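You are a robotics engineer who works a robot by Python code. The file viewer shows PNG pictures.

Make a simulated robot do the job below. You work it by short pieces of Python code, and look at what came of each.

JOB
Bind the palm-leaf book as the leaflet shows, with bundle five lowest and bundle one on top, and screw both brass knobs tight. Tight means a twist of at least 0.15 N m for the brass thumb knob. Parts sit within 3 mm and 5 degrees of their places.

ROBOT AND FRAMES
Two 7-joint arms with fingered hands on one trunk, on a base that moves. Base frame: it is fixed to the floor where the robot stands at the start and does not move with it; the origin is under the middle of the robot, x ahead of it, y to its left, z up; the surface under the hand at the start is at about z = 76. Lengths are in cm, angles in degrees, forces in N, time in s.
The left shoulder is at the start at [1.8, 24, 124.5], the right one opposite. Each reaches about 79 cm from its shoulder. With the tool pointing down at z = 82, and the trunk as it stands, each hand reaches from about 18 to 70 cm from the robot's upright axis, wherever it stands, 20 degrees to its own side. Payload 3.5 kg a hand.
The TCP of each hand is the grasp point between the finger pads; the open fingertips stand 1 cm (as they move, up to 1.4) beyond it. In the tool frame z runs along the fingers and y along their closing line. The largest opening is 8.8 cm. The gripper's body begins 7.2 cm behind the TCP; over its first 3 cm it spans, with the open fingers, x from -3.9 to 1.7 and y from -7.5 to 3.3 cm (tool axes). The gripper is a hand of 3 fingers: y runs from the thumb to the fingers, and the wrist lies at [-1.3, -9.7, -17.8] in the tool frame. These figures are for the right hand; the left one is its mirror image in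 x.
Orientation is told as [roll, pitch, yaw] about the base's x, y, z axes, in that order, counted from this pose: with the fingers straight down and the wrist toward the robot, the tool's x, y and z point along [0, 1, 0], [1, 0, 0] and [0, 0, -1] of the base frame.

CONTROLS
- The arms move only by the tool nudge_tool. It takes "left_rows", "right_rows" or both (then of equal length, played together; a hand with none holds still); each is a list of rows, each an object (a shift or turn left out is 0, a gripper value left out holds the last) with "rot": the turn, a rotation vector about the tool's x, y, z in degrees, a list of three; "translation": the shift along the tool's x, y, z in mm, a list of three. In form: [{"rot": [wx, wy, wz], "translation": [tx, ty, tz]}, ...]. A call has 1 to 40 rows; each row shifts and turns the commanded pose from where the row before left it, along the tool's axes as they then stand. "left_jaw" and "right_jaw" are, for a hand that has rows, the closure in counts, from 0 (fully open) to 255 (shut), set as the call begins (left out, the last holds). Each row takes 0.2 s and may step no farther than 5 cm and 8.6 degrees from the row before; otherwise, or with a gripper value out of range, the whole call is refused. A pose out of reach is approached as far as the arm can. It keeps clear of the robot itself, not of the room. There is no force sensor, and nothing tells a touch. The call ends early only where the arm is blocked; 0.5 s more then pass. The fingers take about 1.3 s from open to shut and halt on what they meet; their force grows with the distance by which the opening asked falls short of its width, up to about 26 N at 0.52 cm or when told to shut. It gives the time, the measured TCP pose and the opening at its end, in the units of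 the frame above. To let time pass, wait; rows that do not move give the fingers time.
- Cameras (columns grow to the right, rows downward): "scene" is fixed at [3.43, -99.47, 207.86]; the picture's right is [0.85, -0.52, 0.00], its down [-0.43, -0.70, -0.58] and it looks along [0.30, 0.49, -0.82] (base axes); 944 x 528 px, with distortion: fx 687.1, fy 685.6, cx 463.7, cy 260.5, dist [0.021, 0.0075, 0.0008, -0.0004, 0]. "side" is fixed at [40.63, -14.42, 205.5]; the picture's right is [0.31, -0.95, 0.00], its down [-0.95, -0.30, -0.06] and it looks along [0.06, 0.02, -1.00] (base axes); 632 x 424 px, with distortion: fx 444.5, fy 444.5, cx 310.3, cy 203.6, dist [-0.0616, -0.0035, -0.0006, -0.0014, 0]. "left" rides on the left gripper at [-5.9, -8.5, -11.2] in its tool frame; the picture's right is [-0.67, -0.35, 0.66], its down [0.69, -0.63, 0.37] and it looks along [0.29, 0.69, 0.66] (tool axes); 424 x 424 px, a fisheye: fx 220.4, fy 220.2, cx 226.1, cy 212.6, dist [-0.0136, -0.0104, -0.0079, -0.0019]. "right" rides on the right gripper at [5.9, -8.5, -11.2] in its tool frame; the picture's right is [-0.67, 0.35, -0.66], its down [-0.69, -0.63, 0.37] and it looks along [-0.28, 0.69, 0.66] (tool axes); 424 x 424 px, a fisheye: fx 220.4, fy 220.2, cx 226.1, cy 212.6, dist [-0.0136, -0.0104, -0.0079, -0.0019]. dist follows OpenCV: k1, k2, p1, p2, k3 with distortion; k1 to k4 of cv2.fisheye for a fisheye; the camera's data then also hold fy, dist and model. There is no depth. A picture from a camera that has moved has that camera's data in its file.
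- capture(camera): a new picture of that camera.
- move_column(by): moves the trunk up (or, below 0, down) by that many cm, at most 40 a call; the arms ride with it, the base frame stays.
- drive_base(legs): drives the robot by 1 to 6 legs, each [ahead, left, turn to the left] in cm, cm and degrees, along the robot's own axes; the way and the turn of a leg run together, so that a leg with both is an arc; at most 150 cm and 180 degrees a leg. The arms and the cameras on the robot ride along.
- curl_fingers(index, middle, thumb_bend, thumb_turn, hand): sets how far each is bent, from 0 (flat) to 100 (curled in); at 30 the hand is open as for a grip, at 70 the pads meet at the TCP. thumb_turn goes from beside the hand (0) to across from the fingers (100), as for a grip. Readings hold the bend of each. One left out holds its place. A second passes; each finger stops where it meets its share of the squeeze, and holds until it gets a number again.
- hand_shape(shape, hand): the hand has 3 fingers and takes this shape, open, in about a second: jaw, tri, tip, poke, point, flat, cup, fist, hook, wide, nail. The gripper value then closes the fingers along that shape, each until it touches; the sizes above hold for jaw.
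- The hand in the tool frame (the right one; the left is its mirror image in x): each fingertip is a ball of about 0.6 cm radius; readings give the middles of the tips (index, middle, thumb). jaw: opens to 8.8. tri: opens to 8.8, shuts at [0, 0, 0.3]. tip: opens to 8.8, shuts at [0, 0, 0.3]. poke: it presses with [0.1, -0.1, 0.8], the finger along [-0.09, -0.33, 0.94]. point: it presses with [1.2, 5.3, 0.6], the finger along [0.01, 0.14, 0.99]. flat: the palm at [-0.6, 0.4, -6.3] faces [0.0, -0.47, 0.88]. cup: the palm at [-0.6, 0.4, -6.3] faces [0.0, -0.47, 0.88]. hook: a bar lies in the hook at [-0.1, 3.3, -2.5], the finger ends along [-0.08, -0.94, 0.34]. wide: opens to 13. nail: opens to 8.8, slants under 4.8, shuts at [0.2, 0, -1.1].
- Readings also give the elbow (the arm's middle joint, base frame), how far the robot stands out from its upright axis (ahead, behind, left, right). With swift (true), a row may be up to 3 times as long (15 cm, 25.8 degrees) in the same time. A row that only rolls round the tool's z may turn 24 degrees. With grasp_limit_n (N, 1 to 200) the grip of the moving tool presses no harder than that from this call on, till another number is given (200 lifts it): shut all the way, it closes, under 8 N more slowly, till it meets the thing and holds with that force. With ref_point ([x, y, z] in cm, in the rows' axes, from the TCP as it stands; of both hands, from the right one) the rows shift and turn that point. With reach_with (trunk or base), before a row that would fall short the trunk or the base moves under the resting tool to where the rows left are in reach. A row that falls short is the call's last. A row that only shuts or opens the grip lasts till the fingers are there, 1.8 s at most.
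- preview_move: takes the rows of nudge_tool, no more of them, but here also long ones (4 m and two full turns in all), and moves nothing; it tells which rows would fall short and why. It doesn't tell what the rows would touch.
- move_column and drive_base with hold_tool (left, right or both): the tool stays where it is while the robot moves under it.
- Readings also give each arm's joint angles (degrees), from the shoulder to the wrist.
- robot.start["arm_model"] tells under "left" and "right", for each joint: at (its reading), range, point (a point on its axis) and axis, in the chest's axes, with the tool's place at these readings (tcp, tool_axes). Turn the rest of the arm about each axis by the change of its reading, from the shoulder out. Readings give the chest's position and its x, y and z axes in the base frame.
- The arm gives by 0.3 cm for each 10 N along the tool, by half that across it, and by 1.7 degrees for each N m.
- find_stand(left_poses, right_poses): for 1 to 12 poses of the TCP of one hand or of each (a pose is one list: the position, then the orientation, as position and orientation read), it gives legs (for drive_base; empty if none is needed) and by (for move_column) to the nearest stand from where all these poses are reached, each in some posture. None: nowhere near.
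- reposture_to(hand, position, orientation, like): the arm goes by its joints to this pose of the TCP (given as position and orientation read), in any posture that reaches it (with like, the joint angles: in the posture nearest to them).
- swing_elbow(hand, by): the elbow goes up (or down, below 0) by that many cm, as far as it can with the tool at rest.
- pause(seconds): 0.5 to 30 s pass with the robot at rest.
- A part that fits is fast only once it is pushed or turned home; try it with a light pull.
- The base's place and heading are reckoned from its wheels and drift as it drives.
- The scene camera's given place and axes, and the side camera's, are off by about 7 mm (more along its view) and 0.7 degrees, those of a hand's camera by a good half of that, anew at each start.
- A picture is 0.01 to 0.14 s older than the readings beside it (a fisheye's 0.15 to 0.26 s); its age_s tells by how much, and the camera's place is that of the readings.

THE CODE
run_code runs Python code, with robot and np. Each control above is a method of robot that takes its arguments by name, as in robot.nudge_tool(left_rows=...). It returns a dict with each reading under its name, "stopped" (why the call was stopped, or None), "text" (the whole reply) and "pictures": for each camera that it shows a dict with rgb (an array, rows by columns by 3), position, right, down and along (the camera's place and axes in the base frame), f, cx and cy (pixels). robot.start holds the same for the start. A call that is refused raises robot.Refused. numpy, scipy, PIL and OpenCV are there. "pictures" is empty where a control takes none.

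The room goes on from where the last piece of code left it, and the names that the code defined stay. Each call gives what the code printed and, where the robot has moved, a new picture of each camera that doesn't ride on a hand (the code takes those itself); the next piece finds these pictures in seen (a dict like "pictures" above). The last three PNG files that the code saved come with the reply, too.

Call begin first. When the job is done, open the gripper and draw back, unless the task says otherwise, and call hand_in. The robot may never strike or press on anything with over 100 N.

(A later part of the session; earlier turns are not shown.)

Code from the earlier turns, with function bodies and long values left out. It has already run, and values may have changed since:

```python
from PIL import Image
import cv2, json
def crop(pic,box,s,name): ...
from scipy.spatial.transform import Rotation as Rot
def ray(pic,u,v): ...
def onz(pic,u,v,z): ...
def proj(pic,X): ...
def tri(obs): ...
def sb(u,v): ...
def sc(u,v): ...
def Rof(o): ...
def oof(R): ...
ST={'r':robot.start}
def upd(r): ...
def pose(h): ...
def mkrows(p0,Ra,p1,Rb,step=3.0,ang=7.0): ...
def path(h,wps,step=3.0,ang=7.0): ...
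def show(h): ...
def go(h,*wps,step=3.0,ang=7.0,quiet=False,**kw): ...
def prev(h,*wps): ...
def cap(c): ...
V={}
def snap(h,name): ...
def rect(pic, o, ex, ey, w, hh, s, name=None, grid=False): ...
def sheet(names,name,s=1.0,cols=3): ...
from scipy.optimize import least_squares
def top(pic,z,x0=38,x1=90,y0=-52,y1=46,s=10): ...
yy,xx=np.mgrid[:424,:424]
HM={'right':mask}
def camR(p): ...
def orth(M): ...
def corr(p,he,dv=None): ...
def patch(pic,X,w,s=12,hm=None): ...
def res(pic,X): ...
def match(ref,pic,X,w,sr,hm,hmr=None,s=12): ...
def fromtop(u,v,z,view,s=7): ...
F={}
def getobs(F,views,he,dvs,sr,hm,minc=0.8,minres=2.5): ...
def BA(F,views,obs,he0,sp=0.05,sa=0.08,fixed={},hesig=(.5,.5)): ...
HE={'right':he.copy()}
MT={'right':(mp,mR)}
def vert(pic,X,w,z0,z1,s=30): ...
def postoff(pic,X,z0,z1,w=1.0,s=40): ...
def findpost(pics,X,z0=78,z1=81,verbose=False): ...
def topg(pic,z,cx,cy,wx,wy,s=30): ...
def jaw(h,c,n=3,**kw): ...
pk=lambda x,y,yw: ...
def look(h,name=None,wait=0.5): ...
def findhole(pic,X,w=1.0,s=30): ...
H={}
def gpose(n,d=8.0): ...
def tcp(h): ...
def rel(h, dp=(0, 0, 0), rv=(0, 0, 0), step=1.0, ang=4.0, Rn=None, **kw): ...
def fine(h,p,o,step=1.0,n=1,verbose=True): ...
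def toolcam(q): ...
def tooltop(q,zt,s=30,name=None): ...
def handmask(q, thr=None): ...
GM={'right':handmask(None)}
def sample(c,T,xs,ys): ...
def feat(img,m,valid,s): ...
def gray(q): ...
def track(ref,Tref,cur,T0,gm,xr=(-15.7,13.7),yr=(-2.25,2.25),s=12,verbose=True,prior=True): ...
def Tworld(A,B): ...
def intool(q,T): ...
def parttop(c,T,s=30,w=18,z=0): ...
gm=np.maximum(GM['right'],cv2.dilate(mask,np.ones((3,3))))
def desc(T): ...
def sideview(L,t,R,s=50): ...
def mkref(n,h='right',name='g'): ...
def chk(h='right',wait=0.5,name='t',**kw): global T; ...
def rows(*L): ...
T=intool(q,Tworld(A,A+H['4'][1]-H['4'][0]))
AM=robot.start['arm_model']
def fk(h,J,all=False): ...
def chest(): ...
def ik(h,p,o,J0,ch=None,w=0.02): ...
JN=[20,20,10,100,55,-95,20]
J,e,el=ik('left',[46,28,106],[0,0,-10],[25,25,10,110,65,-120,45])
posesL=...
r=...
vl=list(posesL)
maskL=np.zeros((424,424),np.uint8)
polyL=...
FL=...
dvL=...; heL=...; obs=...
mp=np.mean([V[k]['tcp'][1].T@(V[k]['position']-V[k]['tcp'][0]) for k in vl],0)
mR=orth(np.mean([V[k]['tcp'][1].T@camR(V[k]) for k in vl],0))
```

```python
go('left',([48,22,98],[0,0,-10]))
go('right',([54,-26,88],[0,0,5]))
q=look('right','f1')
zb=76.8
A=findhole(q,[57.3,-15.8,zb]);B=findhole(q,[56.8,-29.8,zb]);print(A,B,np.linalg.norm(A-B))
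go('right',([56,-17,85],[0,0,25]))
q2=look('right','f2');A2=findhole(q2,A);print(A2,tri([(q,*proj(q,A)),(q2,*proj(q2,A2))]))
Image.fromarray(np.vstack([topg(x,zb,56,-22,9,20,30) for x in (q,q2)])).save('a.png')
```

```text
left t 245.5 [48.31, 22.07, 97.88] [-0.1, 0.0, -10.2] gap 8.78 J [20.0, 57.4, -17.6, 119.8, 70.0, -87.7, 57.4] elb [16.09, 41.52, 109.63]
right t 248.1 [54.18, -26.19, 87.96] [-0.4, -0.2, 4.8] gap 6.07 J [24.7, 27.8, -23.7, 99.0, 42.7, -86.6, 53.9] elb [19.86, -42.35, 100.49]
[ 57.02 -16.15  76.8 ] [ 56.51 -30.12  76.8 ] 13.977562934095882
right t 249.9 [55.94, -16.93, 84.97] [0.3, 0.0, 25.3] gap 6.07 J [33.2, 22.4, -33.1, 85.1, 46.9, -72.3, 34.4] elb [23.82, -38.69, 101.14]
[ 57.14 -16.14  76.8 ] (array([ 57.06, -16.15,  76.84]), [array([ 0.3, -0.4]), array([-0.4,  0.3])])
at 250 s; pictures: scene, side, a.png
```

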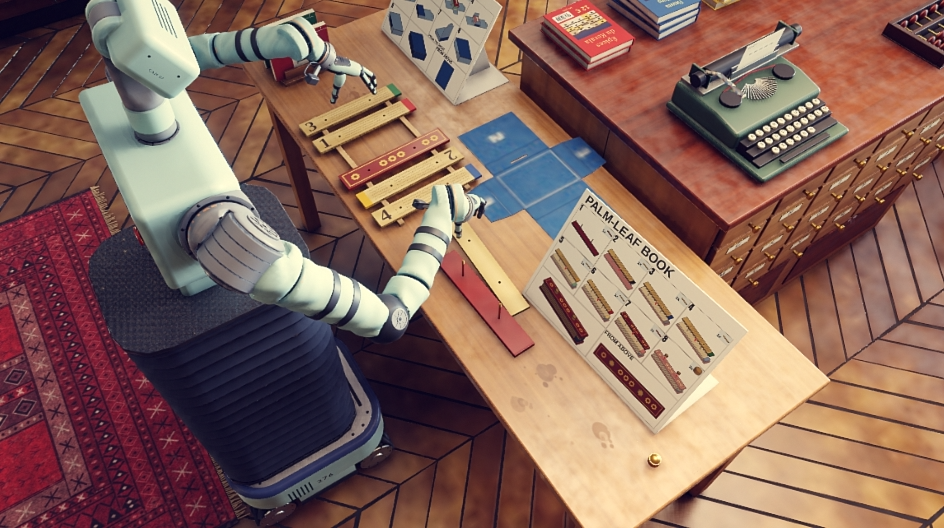

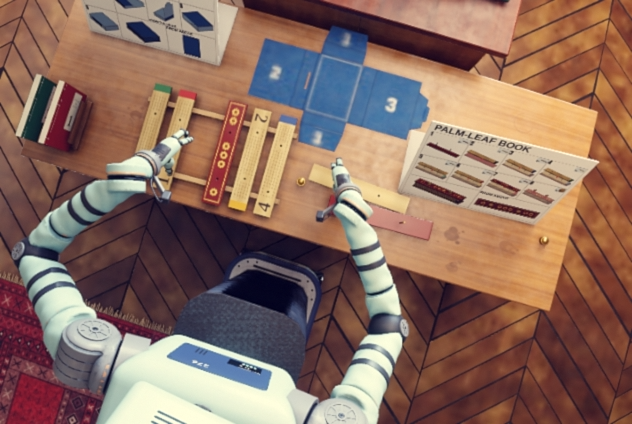

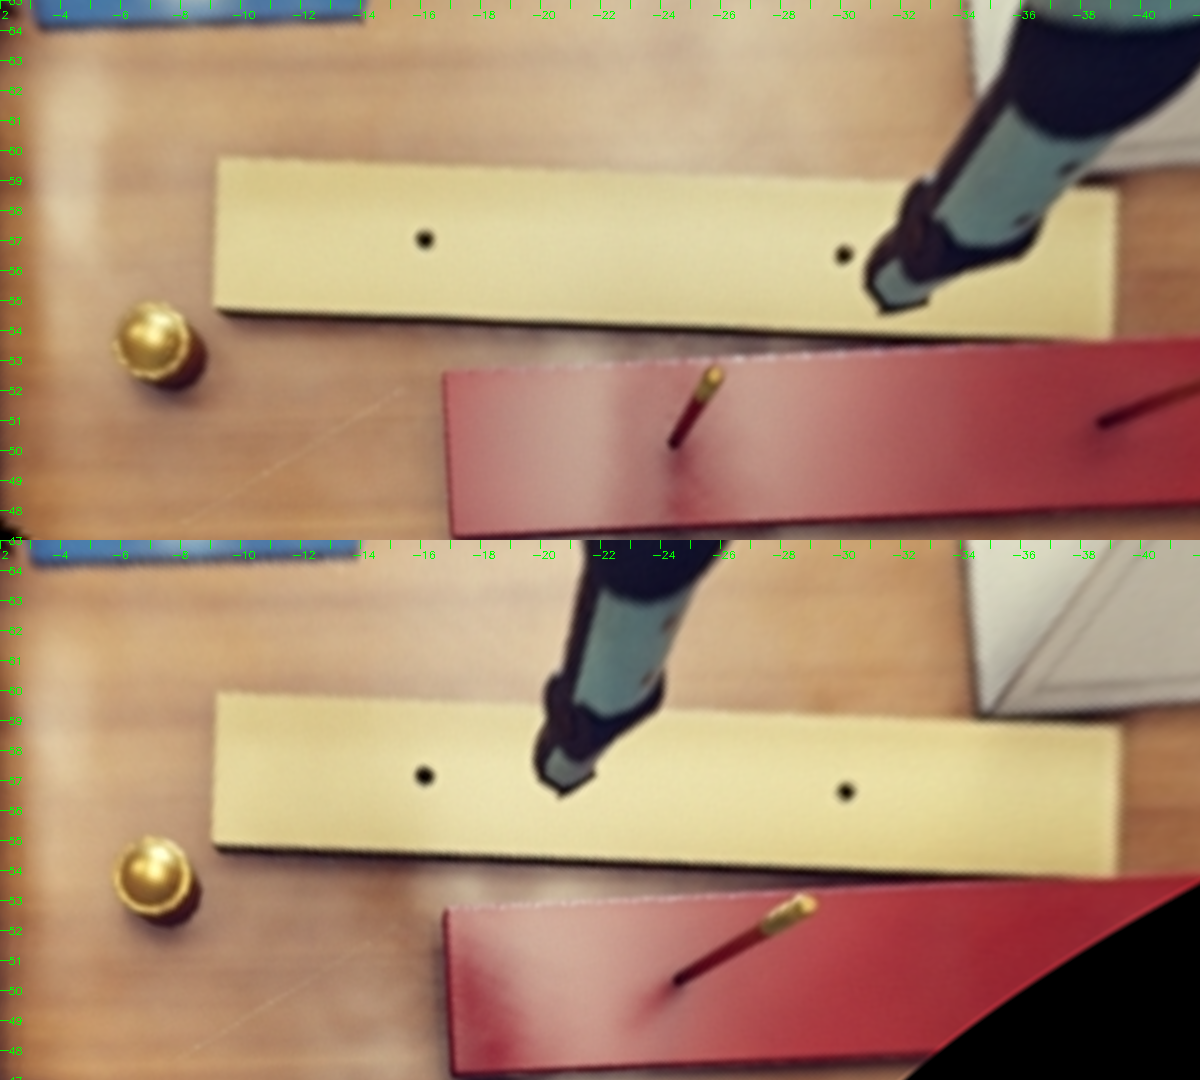

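```python
yw=-2.1;c=np.array([57.15,-14.7])
go('right',([c[0],c[1],82],[0,0,yw]),([c[0],c[1],78.5],[0,0,yw]),step=1.5)
fine('right',[c[0],c[1],77.8],[0,0,yw])
fine('right',[c[0],c[1],77.1],[0,0,yw],step=0.4)
for i in range(2):
    r=rel('right',[0,0,-0.15]);t,R=tcp('right');print(t,oof(R),r['right_position'],r['right_fingertips'])
q=look('right','g');crop(q,(40,60,380,400),3,'a.png')
print(findhole(q,[57.08,-16.15,76.84]))
```

```text
right t 252.1 [57.13, -14.59, 78.57] [-0.6, -0.2, -2.1] gap 6.07 J [35.4, 12.1, -39.5, 69.6, 21.8, -72.0, 70.3] elb [24.39, -32.87, 100.53]
fine [ 57.17 -14.77  77.57] [ 0.27  0.09 -1.94] err [ 0.02 -0.07 -0.23] read [57.16, -14.67, 77.7] [0.1, 0.0, -2.0]
fine [ 57.19 -14.67  77.16] [ 0.13  0.22 -2.46] err [0.04 0.03 0.06] read [57.02, -14.7, 77.38] [0.0, 0.2, -2.5]
[ 57.15 -14.64  77.09] [ 0.07  0.11 -2.42] [57.13, -14.72, 77.15] [[0.48, 3.6, 0.26], [-0.94, 3.51, 0.28], [0.04, -3.72, 0.32]]
[ 57.15 -14.57  76.94] [ 0.06  0.   -2.48] [57.09, -14.67, 76.93] [[0.48, 3.6, 0.26], [-0.94, 3.51, 0.28], [0.04, -3.72, 0.32]]
[ 56.92 -17.6   76.84]
at 255 s; pictures: scene, side, a.png
```

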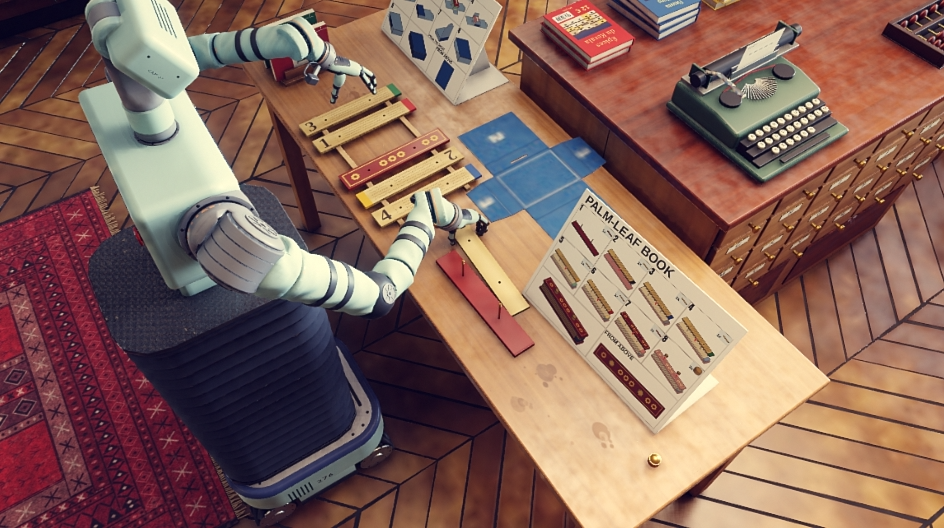

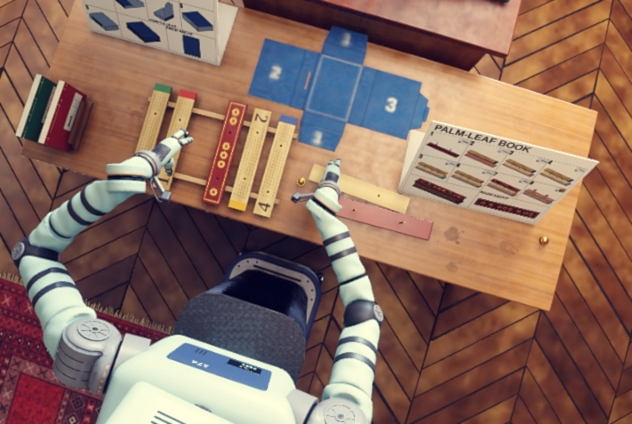

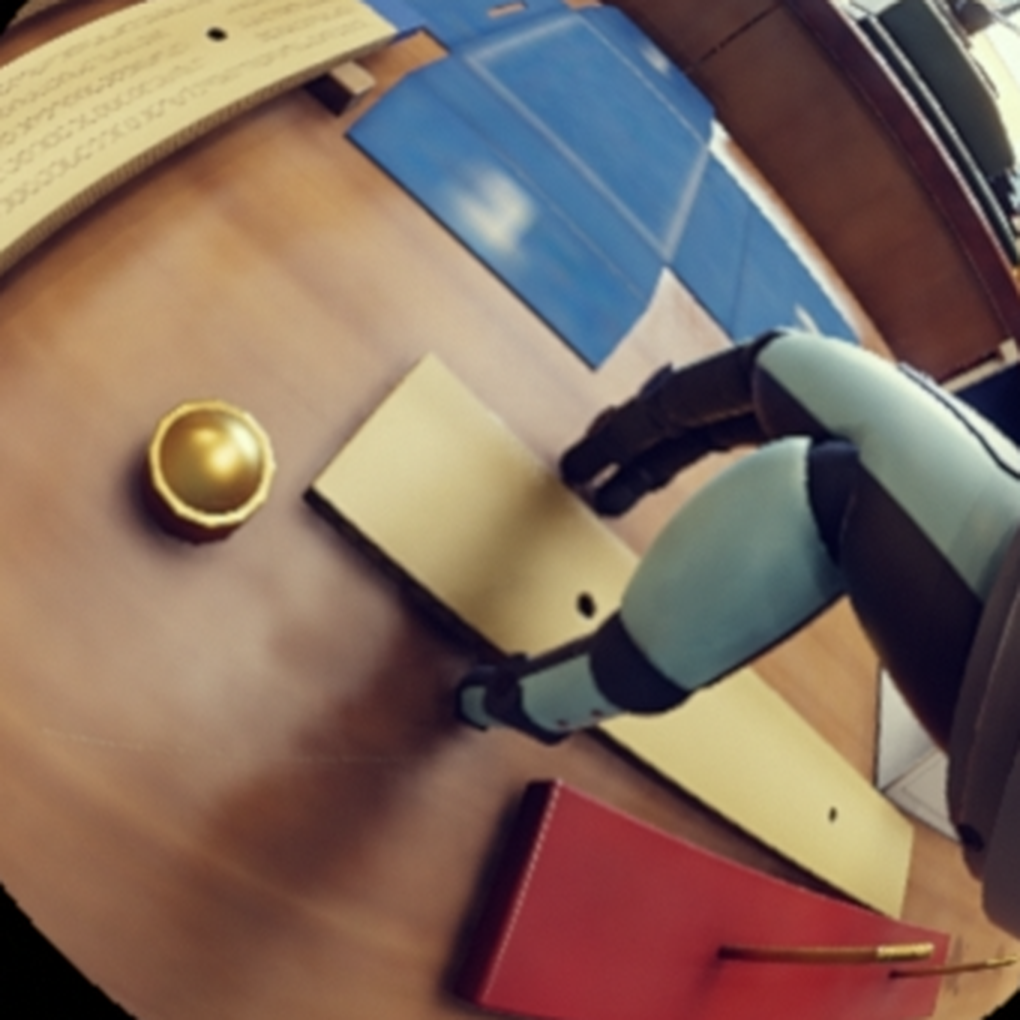

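```python
for i in range(2):
    r=rel('right',[0,0,-0.12]);t,R=tcp('right');print(t,oof(R),r['right_position'],r['right_fingertips'])
jaw('right',255,n=8,grasp_limit_n=4)
r=rel('right',[0,0,0.2]);t,R=tcp('right');print(t,oof(R),r['right_finger_gap'])
r=rel('right',[0.35,1.5,0],[0,0,-0.5],step=0.3);print(tcp('right')[0],r['right_finger_gap'])
r=rel('right',[0.5,1.5,0],[0,0,-0.8],step=0.3);print(tcp('right')[0],r['right_finger_gap'])
q=look('right','g');crop(q,(40,60,380,400),3,'a.png')
```

```text
[ 57.13 -14.64  77.02] [ 0.08 -0.05 -2.44] [57.05, -14.72, 76.96] [[0.48, 3.6, 0.26], [-0.94, 3.51, 0.28], [0.04, -3.72, 0.32]]
[ 57.18 -14.64  76.97] [ 0.09 -0.21 -2.5 ] [57.18, -14.76, 76.96] [[0.48, 3.6, 0.26], [-0.94, 3.51, 0.28], [0.04, -3.72, 0.32]]
jaw 255 gap 4.79 [[0.52, 2.87, 0.3], [-0.89, 2.94, 0.28], [-0.07, -3.06, 0.28]] [49.0, 49.0, 48.0, 100.0]
[ 57.24 -14.76  77.05] [ 0.03 -0.02 -2.59] 4.76
[ 57.47 -13.28  76.99] 4.72
[ 57.89 -11.69  76.84] 4.72
at 262 s; pictures: scene, side, a.png
```

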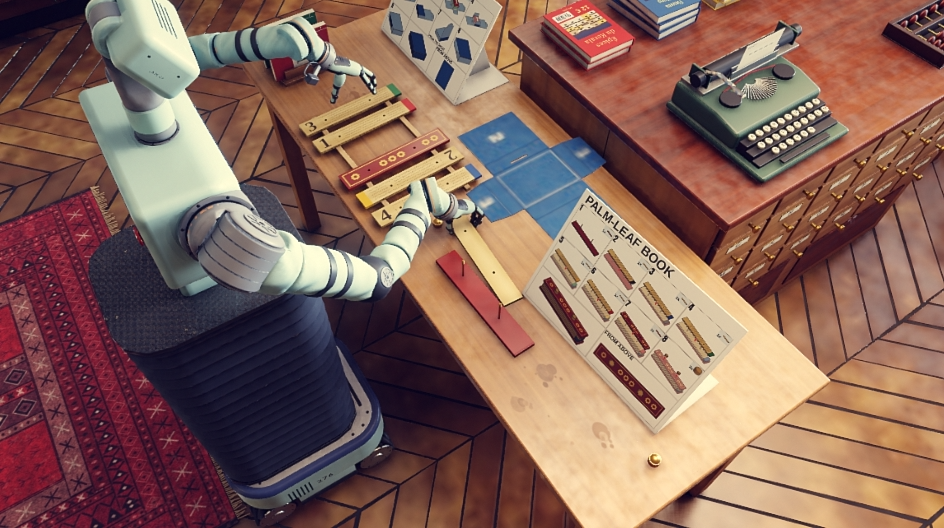

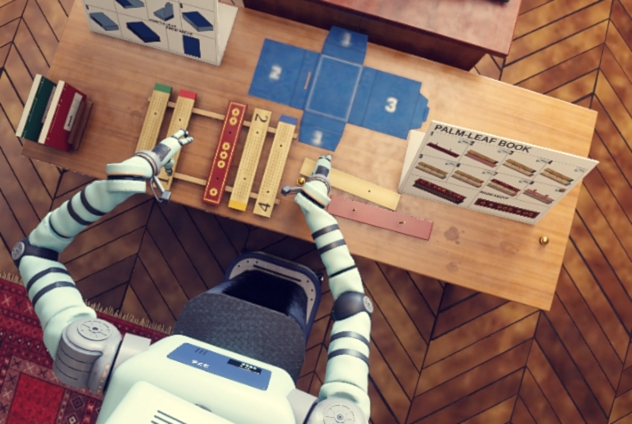

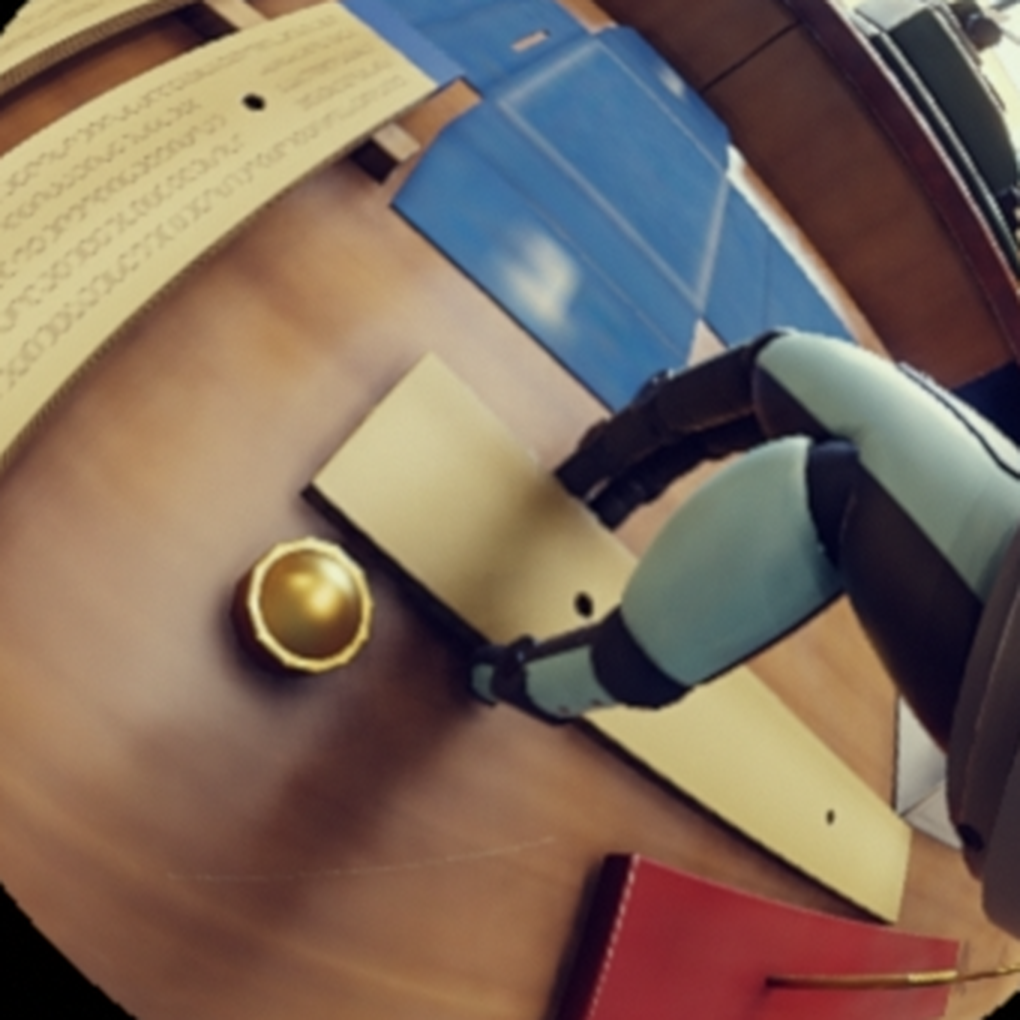

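```python
r=rel('right',[0.4,2.9,0.1],[0,0,0],step=0.3);print(tcp('right')[0],r['right_finger_gap'])
r=rel('right',[1.1,0,0],[0,0,6],step=0.2,ang=0.8);print(tcp('right')[0],r['right_finger_gap'])
jaw('right',80,n=4)
rel('right',[0,0,3],step=1)
go('right',([57,-19,86],[0,0,5]),step=2)
q=look('right','f1');zb=76.84
Image.fromarray(topg(q,zb,57,-20,10,20,30)).save('a.png')
```

```text
[58.31 -8.78 76.99] 4.77
[59.49 -8.81 76.91] 4.79
jaw 80 gap 5.81 [[0.49, 3.53, 0.27], [-0.86, 3.68, 0.27], [0.01, -3.68, 0.2]] [43.0, 43.0, 45.0, 99.0]
right t 270.8 [56.95, -18.78, 86.14] [0.1, -0.2, 5.3] gap 5.85 J [33.8, 21.5, -33.1, 87.0, 37.2, -81.8, 59.9] elb [24.04, -38.03, 101.42]
at 271 s; pictures: scene, side, a.png
```

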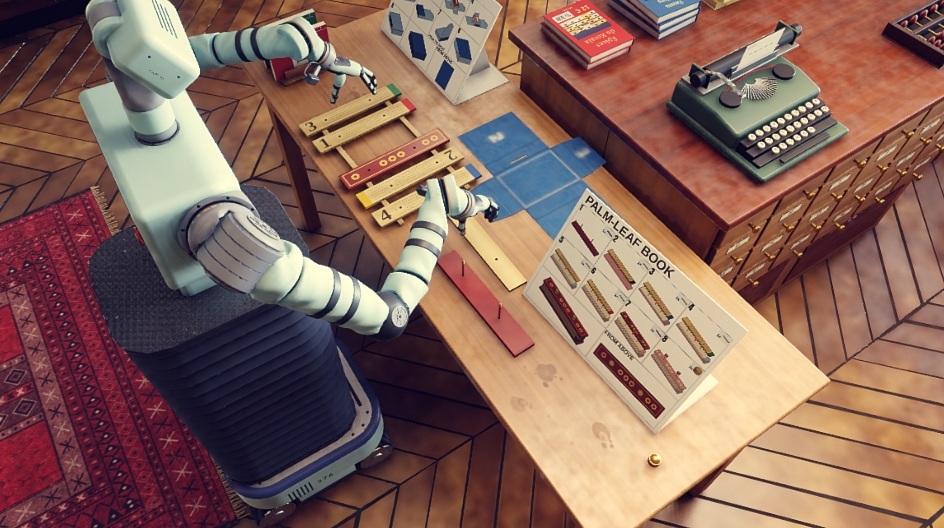

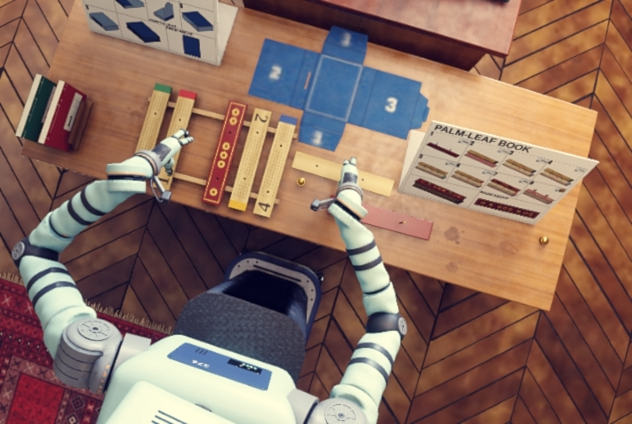

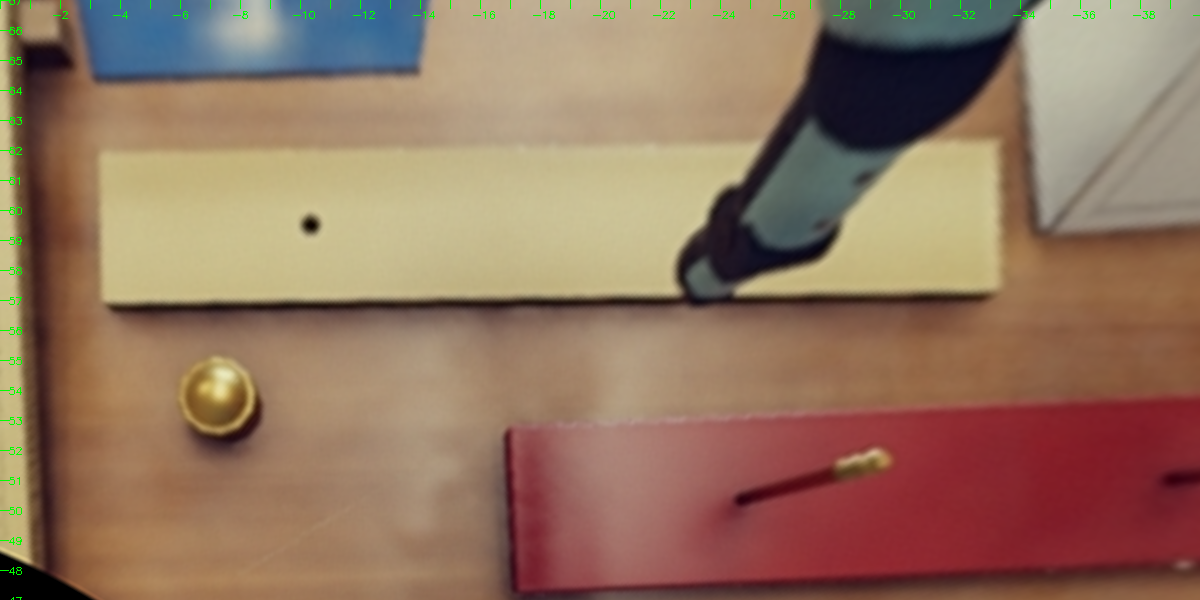

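```python
def etrack(c,T0,gm,ends=(14,-16),hw=2.5,holes=(7,-7),iters=3,sr=0.6,verbose=False):
    img=cv2.GaussianBlur(np.asarray(c['rgb']).astype(np.float32),(0,0),0.5);T=T0
    S=[(np.array([x,y]),np.array([0,np.sign(y)])) for y in (hw,-hw) for x in np.arange(min(ends)+.6,max(ends)-.5,0.5)]
    S+=[(np.array([x,y]),np.array([np.sign(x),0])) for x in ends for y in np.arange(-hw+.5,hw-.4,0.25)]
    d=np.arange(-sr,sr+.001,0.025)
    for it in range(iters):
        t,R=T;O=[]
        for p,n in S:
            X=t+(p+d[:,None]*n)@R[:,:2].T;m=proj(c,X).astype(np.float32)[None]
            if cv2.remap(gm,m[...,0],m[...,1],cv2.INTER_NEAREST,borderValue=255).max()>0: continue
            pr=cv2.remap(img,m[...,0],m[...,1],cv2.INTER_CUBIC)[0]
            g=np.linalg.norm(np.gradient(cv2.GaussianBlur(pr,(1,0),sigmaX=0,sigmaY=1.5),axis=0),axis=1)
            if g.max()<1.5: continue
            pk=[i for i in range(1,len(g)-1) if g[i]>=g[i-1] and g[i]>g[i+1] and g[i]>0.45*g.max()]
            if not pk: continue
            i=pk[0];O.append((p,n,ray(c,*m[0,i])[1],1.0))
        for hx in holes:
            m=proj(c,t+hx*R[:,0]).astype(int)
            if not(3<=m[0]<421 and 3<=m[1]<421) or gm[m[1]-3:m[1]+4,m[0]-3:m[0]+4].max()>0: continue
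            s=30;w=0.7;g=np.arange(-w,w+.001,1/s);xs,ys=np.meshgrid(g+hx,g);mm=sample(c,T,xs,ys)
            im=cv2.remap(img[...,0]+img[...,1],mm[...,0],mm[...,1],cv2.INTER_CUBIC);ok=cv2.remap(gm,mm[...,0],mm[...,1],cv2.INTER_NEAREST)==0
            bg=np.percentile(im[ok],70);wt=np.clip((bg-im)/(bg-im[ok].min())-0.3,0,0.5)*ok
            X=t+(xs*wt).sum()/wt.sum()*R[:,0]+(ys*wt).sum()/wt.sum()*R[:,1];dd=X-c['position'];dd/=np.linalg.norm(dd)
            O+=[(np.array([hx,0]),np.array([1,0]),dd,4.0),(np.array([hx,0]),np.array([0,1]),dd,4.0)]
        Pp=np.array([o[0] for o in O]);N=np.array([o[1] for o in O]);D=np.array([o[2] for o in O]);Wt=np.array([o[3] for o in O])
        def TT(x): return (t+x[:3],Rot.from_rotvec(np.radians(x[3:])).as_matrix()@R)
        def f(x):
            t1,R1=TT(x[:6]);o=R1.T@(c['position']-t1);dl=D@R1;Q=o[:2]+dl[:,:2]*(-o[2]/dl[:,2])[:,None]
            return np.concatenate([(((Q-Pp)*N).sum(1)-x[6]*(Wt==1))*Wt/0.04,[x[6]/0.01],x[3:6]/5])
        sol=least_squares(f,np.zeros(7),loss='cauchy');T=TT(sol.x[:6])
    if verbose: print('etrack n',len(O),'med',np.median(abs(sol.fun))*.04,'bias',sol.x[6])
    return T
A=findhole(q,[59.55,-10.35,zb]);yw=0.7;u=np.array([np.sin(np.radians(yw)),-np.cos(np.radians(yw)),0])
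Tw=etrack(q,Tworld(A,A+14*u),gm,verbose=True);print(Tw[0],oof(Tw[1]))
yw=oof(Tw[1])[2];u=np.array([np.sin(np.radians(yw)),-np.cos(np.radians(yw)),0]);c=A+u*6.3;print(c)
go('right',([c[0],c[1],81],[0,0,yw]),([c[0],c[1],78.5],[0,0,yw]),step=1.5)
fine('right',[c[0],c[1],77.6],[0,0,yw])
fine('right',[c[0],c[1],76.85],[0,0,yw],step=0.3)
def echk(h='right',wait=0.5,name='t',**kw):
    global T
    q=look(h,name,wait=wait);T=etrack(toolcam(q),T,GM[h],**kw)
    r=ST['r'];print('t',r['time_s'],q['tcp'][0],'gap',r[h+'_finger_gap'],'c',T[0],'rot',np.degrees(Rot.from_matrix(T[1]).as_rotvec()),r[h+'_fingertips']);return q
GM['right']=gm
q=look('right','g');T=intool(q,Tworld(A,A+14*u));desc(T);echk(verbose=True)
jaw('right',255,n=8,grasp_limit_n=6);echk()
rel('right',[0,0,0.8],step=0.3);echk()
rel('right',[0,0,0.8],step=0.3);q=echk()
Image.fromarray(np.vstack([parttop(toolcam(q),T)])).save('a.png')
```

```text
etrack n 121 med 0.019271318692913632 bias 0.008159955306709342
[ 59.59 -17.34  76.83] [ 0.16 -0.65  0.84]
[ 59.61 -16.64  76.84]
right t 273.1 [59.71, -16.74, 78.43] [0.2, 0.3, 0.9] gap 5.85 J [39.0, 13.9, -38.5, 62.5, 26.2, -63.9, 61.4] elb [26.24, -33.35, 102.0]
fine [ 59.46 -16.71  77.58] [-0.05 -0.08  0.92] err [-0.15 -0.07 -0.02] read [59.45, -16.77, 77.57] [-0.1, 0.0, 0.9]
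fine [ 59.49 -16.56  77.03] [-0.13 -0.1   0.89] err [-0.12  0.08  0.18] read [59.53, -16.65, 76.93] [-0.1, 0.0, 0.9]
centre [-0.8   0.14  0.18] rot [0.18 0.14 0.03] holes [6.2  0.14 0.16] [-7.8   0.14  0.2 ]
etrack n 121 med 0.008746412580880934 bias 0.010069444327364783
t 275.5 [ 59.68 -16.69  76.95] gap 5.88 c [-0.62 -0.05  0.12] rot [-0.01  0.05  0.1 ] [[0.49, 3.53, 0.27], [-0.86, 3.68, 0.27], [0.01, -3.68, 0.2]]
jaw 255 gap 4.62 [[0.52, 2.96, 0.3], [-0.92, 2.84, 0.24], [0.05, -2.88, 0.26]] [49.0, 49.0, 49.0, 100.0]
t 278.2 [ 59.58 -16.51  76.92] gap 4.62 c [-0.68  0.01  0.13] rot [-0.68 -0.08  0.45] [[0.52, 2.96, 0.3], [-0.92, 2.84, 0.24], [0.05, -2.88, 0.26]]
t 279.6 [ 59.6  -16.52  77.58] gap 4.62 c [-0.66  0.01  0.15] rot [-0.58  2.19  0.52] [[0.52, 2.96, 0.3], [-0.92, 2.84, 0.24], [0.05, -2.88, 0.26]]
t 280.9 [ 59.7  -16.65  78.51] gap 4.62 c [-0.68  0.01  0.15] rot [-0.74  2.8   0.43] [[0.52, 2.96, 0.3], [-0.92, 2.84, 0.24], [0.05, -2.88, 0.26]]
at 281 s; pictures: scene, side, a.png
```

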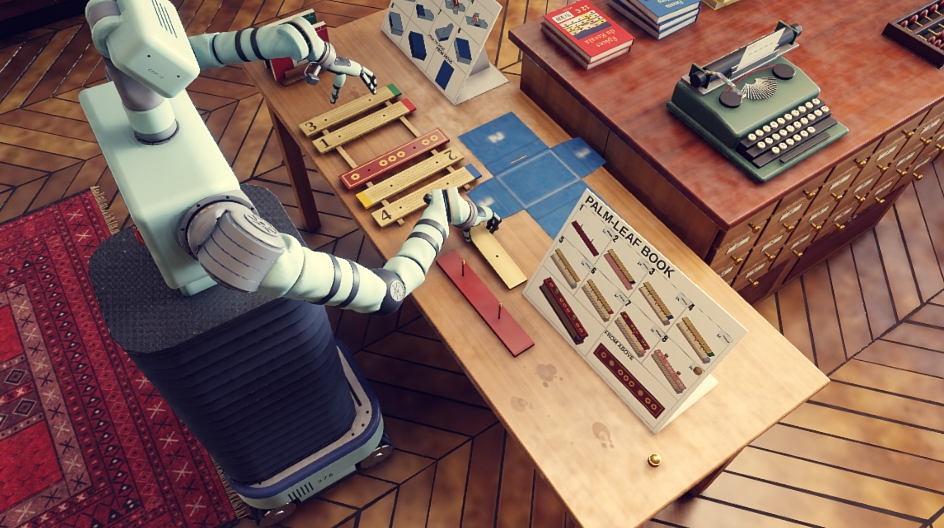

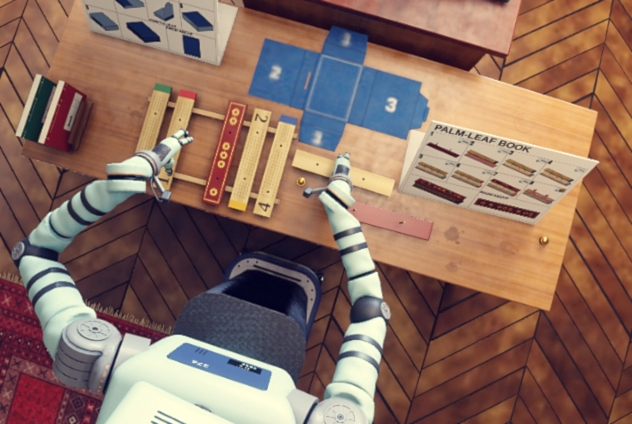

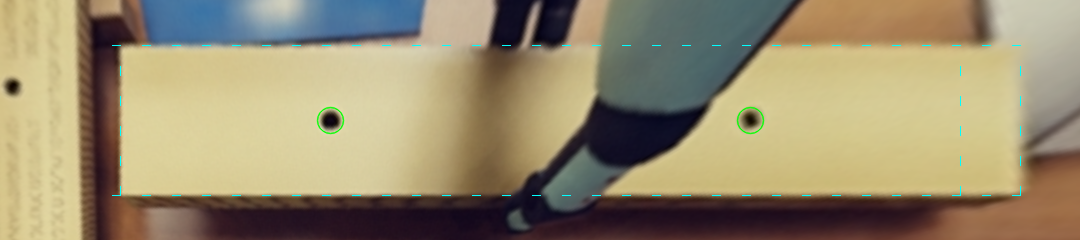

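```python
rel('right',[0,0,1.5],step=0.3)
rel('right',[0,4.9,0],[1.3,0,0],step=0.5);q=echk()
def inworld(q,T):
    t,R=q['tcp'];return (t+R@T[0],R@T[1])
Tw=inworld(q,T);print(Tw[0],oof(Tw[1]))
t=q['tcp'][0];rel('right',[0,0,78.1-t[2]],step=0.25);q=echk();Tw=inworld(q,T);print(Tw[0],oof(Tw[1]))
jaw('right',80,n=4);q=echk();Tw=inworld(q,T);print(Tw[0],oof(Tw[1]))
Image.fromarray(np.vstack([parttop(toolcam(q),T)])).save('a.png')
```

```text
t 285.2 [ 59.55 -11.58  79.87] gap 4.56 c [-0.64  0.06  0.2 ] rot [0.74 5.17 0.26] [[0.53, 2.95, 0.31], [-1.02, 3.02, 0.27], [-0.03, -2.8, 0.12]]
[ 59.62 -12.22  79.66] [6.18 0.75 0.68]
t 287.7 [ 59.62 -11.64  78.34] gap 4.56 c [-0.67  0.09  0.22] rot [0.59 3.42 0.29] [[0.53, 2.95, 0.31], [-1.02, 3.02, 0.27], [-0.03, -2.8, 0.12]]
[ 59.72 -12.3   78.11] [4.36 0.54 0.6 ]
jaw 80 gap 5.95 [[0.56, 3.59, 0.33], [-0.95, 3.61, 0.27], [0.01, -3.7, 0.19]] [42.0, 43.0, 43.0, 99.0]
t 290.0 [ 59.61 -11.8   78.32] gap 5.95 c [-0.67  0.09  0.27] rot [0.07 3.2  0.25] [[0.56, 3.59, 0.33], [-0.95, 3.61, 0.27], [0.01, -3.7, 0.19]]
[ 59.71 -12.47  78.05] [4.18 0.07 0.63]
at 290 s; pictures: scene, side, a.png
```

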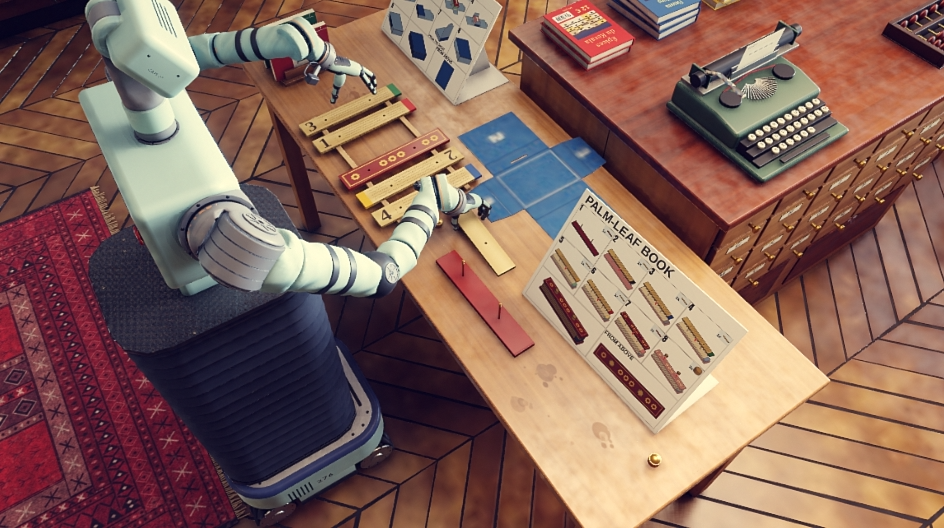

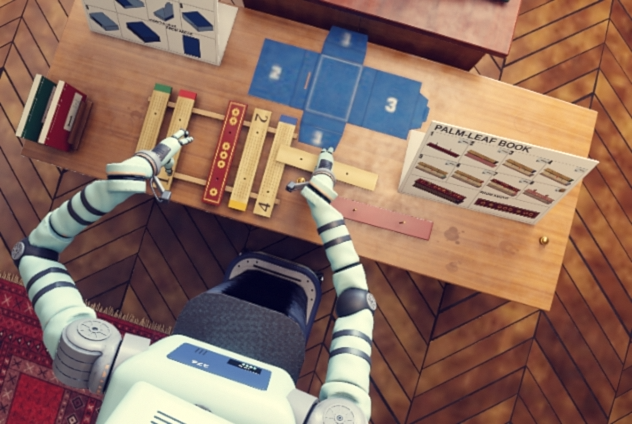

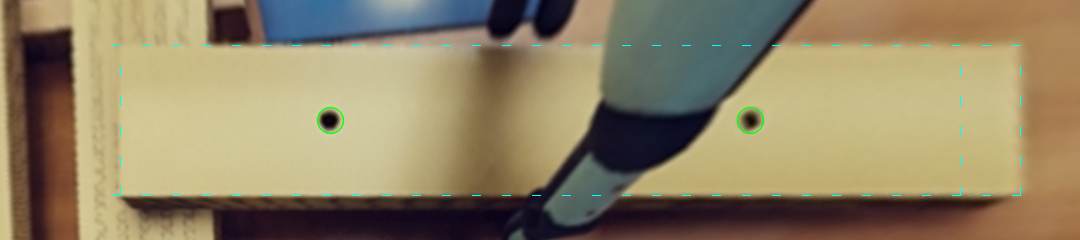

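```python
def tmove(h,M,step=0.5,ang=2.0,**kw):
    return upd(robot.nudge_tool(**{h+'_rows':mkrows(np.zeros(3),np.eye(3),M[0],M[1],step,ang)},**kw))
def servo(h,Td,chkf,n=3,tol=0.06,tola=0.6,gain=1.0):
    global T
    for i in range(n):
        Rm=T[1]@Td[1].T;tm=T[0]-Rm@Td[0]
        if np.linalg.norm(T[0]-Td[0])<tol and np.degrees(Rot.from_matrix(Rm).magnitude())<tola: break
        g=1.0 if i==0 else gain
        Rm=Rot.from_rotvec(Rot.from_matrix(Rm).as_rotvec()*g).as_matrix();tm=tm*g
        tmove(h,(tm,Rm));T=(Rm.T@(T[0]-tm),Rm.T@T[1]);chkf(h)
servo('right',(np.array([-0.6,-0.05,-0.17]),np.eye(3)),echk,gain=0.7)
jaw('right',255,n=8,grasp_limit_n=7);echk()
rel('right',[0,0,1.0],step=0.2);echk()
rel('right',[0,-1.5,1.5],[5,0,0],step=0.3,ang=1);echk()
rel('right',[0,-2,2],[7,0,0],step=0.3,ang=1);q=echk()
Image.fromarray(np.vstack([parttop(toolcam(q),T)])).save('a.png')
```

```text
t 291.3 [ 59.77 -11.79  77.95] gap 5.95 c [-0.69 -0.08 -0.11] rot [-0.91 -0.05 -0.31] [[0.56, 3.59, 0.33], [-0.95, 3.61, 0.27], [0.01, -3.7, 0.19]]
t 292.3 [ 59.77 -11.84  77.89] gap 5.95 c [-0.56 -0.08 -0.19] rot [ 0.08 -0.22 -0.24] [[0.56, 3.59, 0.33], [-0.95, 3.61, 0.27], [0.01, -3.7, 0.19]]
jaw 255 gap 4.52 [[0.56, 2.89, 0.31], [-1.02, 2.95, 0.34], [0.01, -2.89, 0.32]] [49.0, 49.0, 50.0, 100.0]
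t 294.9 [ 59.77 -11.84  77.89] gap 4.52 c [-0.58  0.02 -0.19] rot [-0.09 -0.22  0.31] [[0.56, 2.89, 0.31], [-1.02, 2.95, 0.34], [0.01, -2.89, 0.32]]
t 296.7 [ 59.75 -11.75  78.6 ] gap 4.52 c [-0.19 -0.12 -0.36] rot [0.7  1.27 0.27] [[0.56, 2.89, 0.31], [-1.02, 2.95, 0.34], [0.04, -3.02, 0.27]]
t 299.1 [ 59.73 -13.17  80.25] gap 4.52 c [-0.58  0.03 -0.16] rot [0.76 1.57 0.24] [[0.56, 2.89, 0.31], [-1.02, 2.95, 0.34], [0.04, -3.02, 0.27]]
t 301.9 [ 59.77 -15.28  82.43] gap 4.52 c [-0.58  0.03 -0.16] rot [0.22 1.48 0.27] [[0.56, 2.89, 0.31], [-1.02, 2.95, 0.34], [0.04, -3.02, 0.27]]
at 302 s; pictures: scene, side, a.png
```

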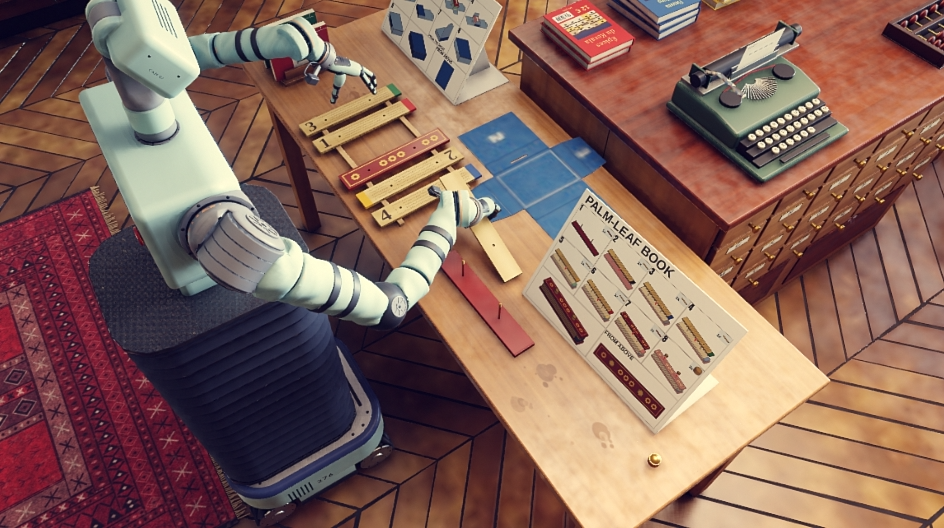

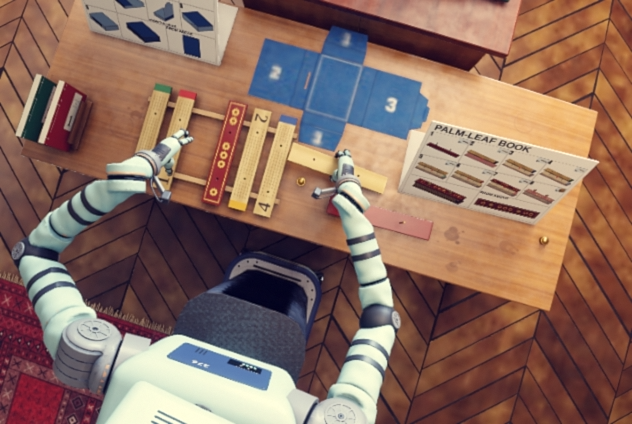

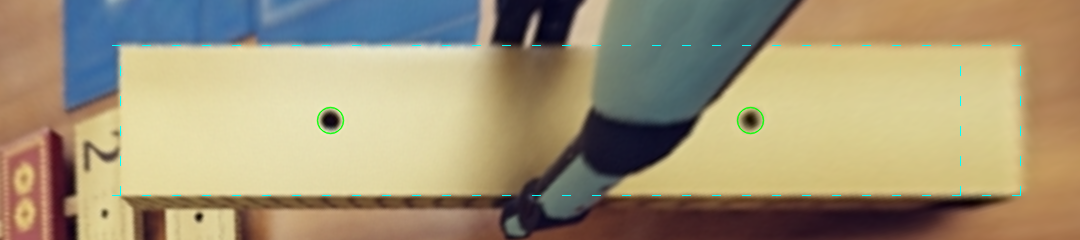

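```python
wp=[([59.5,-15+a/90*1.0,78.3+16.6*np.sin(np.radians(a))],[a,0,0.5]) for a in (30,45,60,75,90)]
r=prev('right',*wp)
r2=prev('left',([54,10,97],[-45,0,0]),([59.5,-4,92],[-90,0,0]))
if 'every row' in r['text']:
    for w in wp:
        r=go('right',w,step=0.6,ang=2);q=echk()
        if r['stopped'] or abs(T[0][2]+0.16)>0.15 or np.degrees(Rot.from_matrix(T[1]).magnitude())>5: break
crop(q,(0,0,424,424),2,'a.png')
```

```text
every row is in reach
right fingertips at the last pose, as now bent (base frame): [[62.4, -13.7, 95.3], [62.4, -13.7, 93.8], [56.5, -13.8, 94.8]]
every row is in reach
left fingertips at the last pose, as now bent (base frame): [[64.2, -4.2, 92.4], [64.3, -4.3, 91.0], [54.3, -4.1, 91.9]]
right t 303.9 [59.49, -14.73, 86.49] [29.8, 0.2, 0.6] gap 4.51 J [34.2, 21.9, -29.5, 77.4, 51.8, -56.4, 54.8] elb [24.28, -38.32, 101.81]
t 304.4 [ 59.68 -14.74  86.64] gap 4.51 c [-0.61 -0.03 -0.2 ] rot [-0.37  3.69  0.28] [[0.4, 2.79, 0.26], [-0.87, 2.87, 0.37], [-0.11, -3.01, 0.16]]
right t 306.4 [59.51, -14.55, 90.15] [45.0, -0.1, 0.0] gap 4.51 J [31.8, 24.1, -25.6, 79.3, 66.5, -49.2, 47.8] elb [23.37, -40.01, 101.77]
t 306.9 [ 59.42 -14.45  90.12] gap 4.51 c [-0.61 -0.01 -0.18] rot [-0.46  3.51  0.25] [[0.4, 2.79, 0.26], [-0.87, 2.87, 0.37], [-0.11, -3.01, 0.16]]
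right t 308.8 [59.56, -14.49, 92.61] [60.4, 0.0, 1.2] gap 4.48 J [30.2, 23.7, -21.4, 76.1, 87.6, -44.8, 33.2] elb [22.76, -40.15, 101.3]
t 309.3 [ 59.46 -14.46  92.66] gap 4.48 c [-0.59  0.02 -0.17] rot [ 0.04  4.05 -0.26] [[0.48, 2.8, 0.29], [-0.93, 2.86, 0.39], [-0.03, -2.85, 0.25]]
right t 311.4 [59.38, -14.08, 94.38] [74.8, -0.1, 0.3] gap 4.48 J [27.9, 18.8, -14.5, 71.9, 104.9, -45.8, 20.1] elb [21.36, -37.94, 99.88]
t 311.9 [ 59.46 -14.14  94.45] gap 4.47 c [-0.57  0.04 -0.16] rot [ 0.52  2.71 -0.17] [[0.57, 2.92, 0.37], [-0.93, 2.86, 0.39], [-0.01, -2.88, 0.14]]
right t 313.8 [59.55, -13.91, 94.88] [90.1, -0.1, 0.5] gap 4.47 J [28.0, 11.2, -5.1, 61.6, 123.2, -54.7, 7.6] elb [21.83, -34.59, 99.06]
t 314.3 [ 59.5  -14.03  94.98] gap 4.47 c [-0.52  0.14 -0.  ] rot [-0.31  2.73  0.71] [[0.57, 2.92, 0.37], [-0.93, 2.86, 0.39], [0.08, -2.91, 0.14]]
at 314 s; pictures: scene, side, a.png
```

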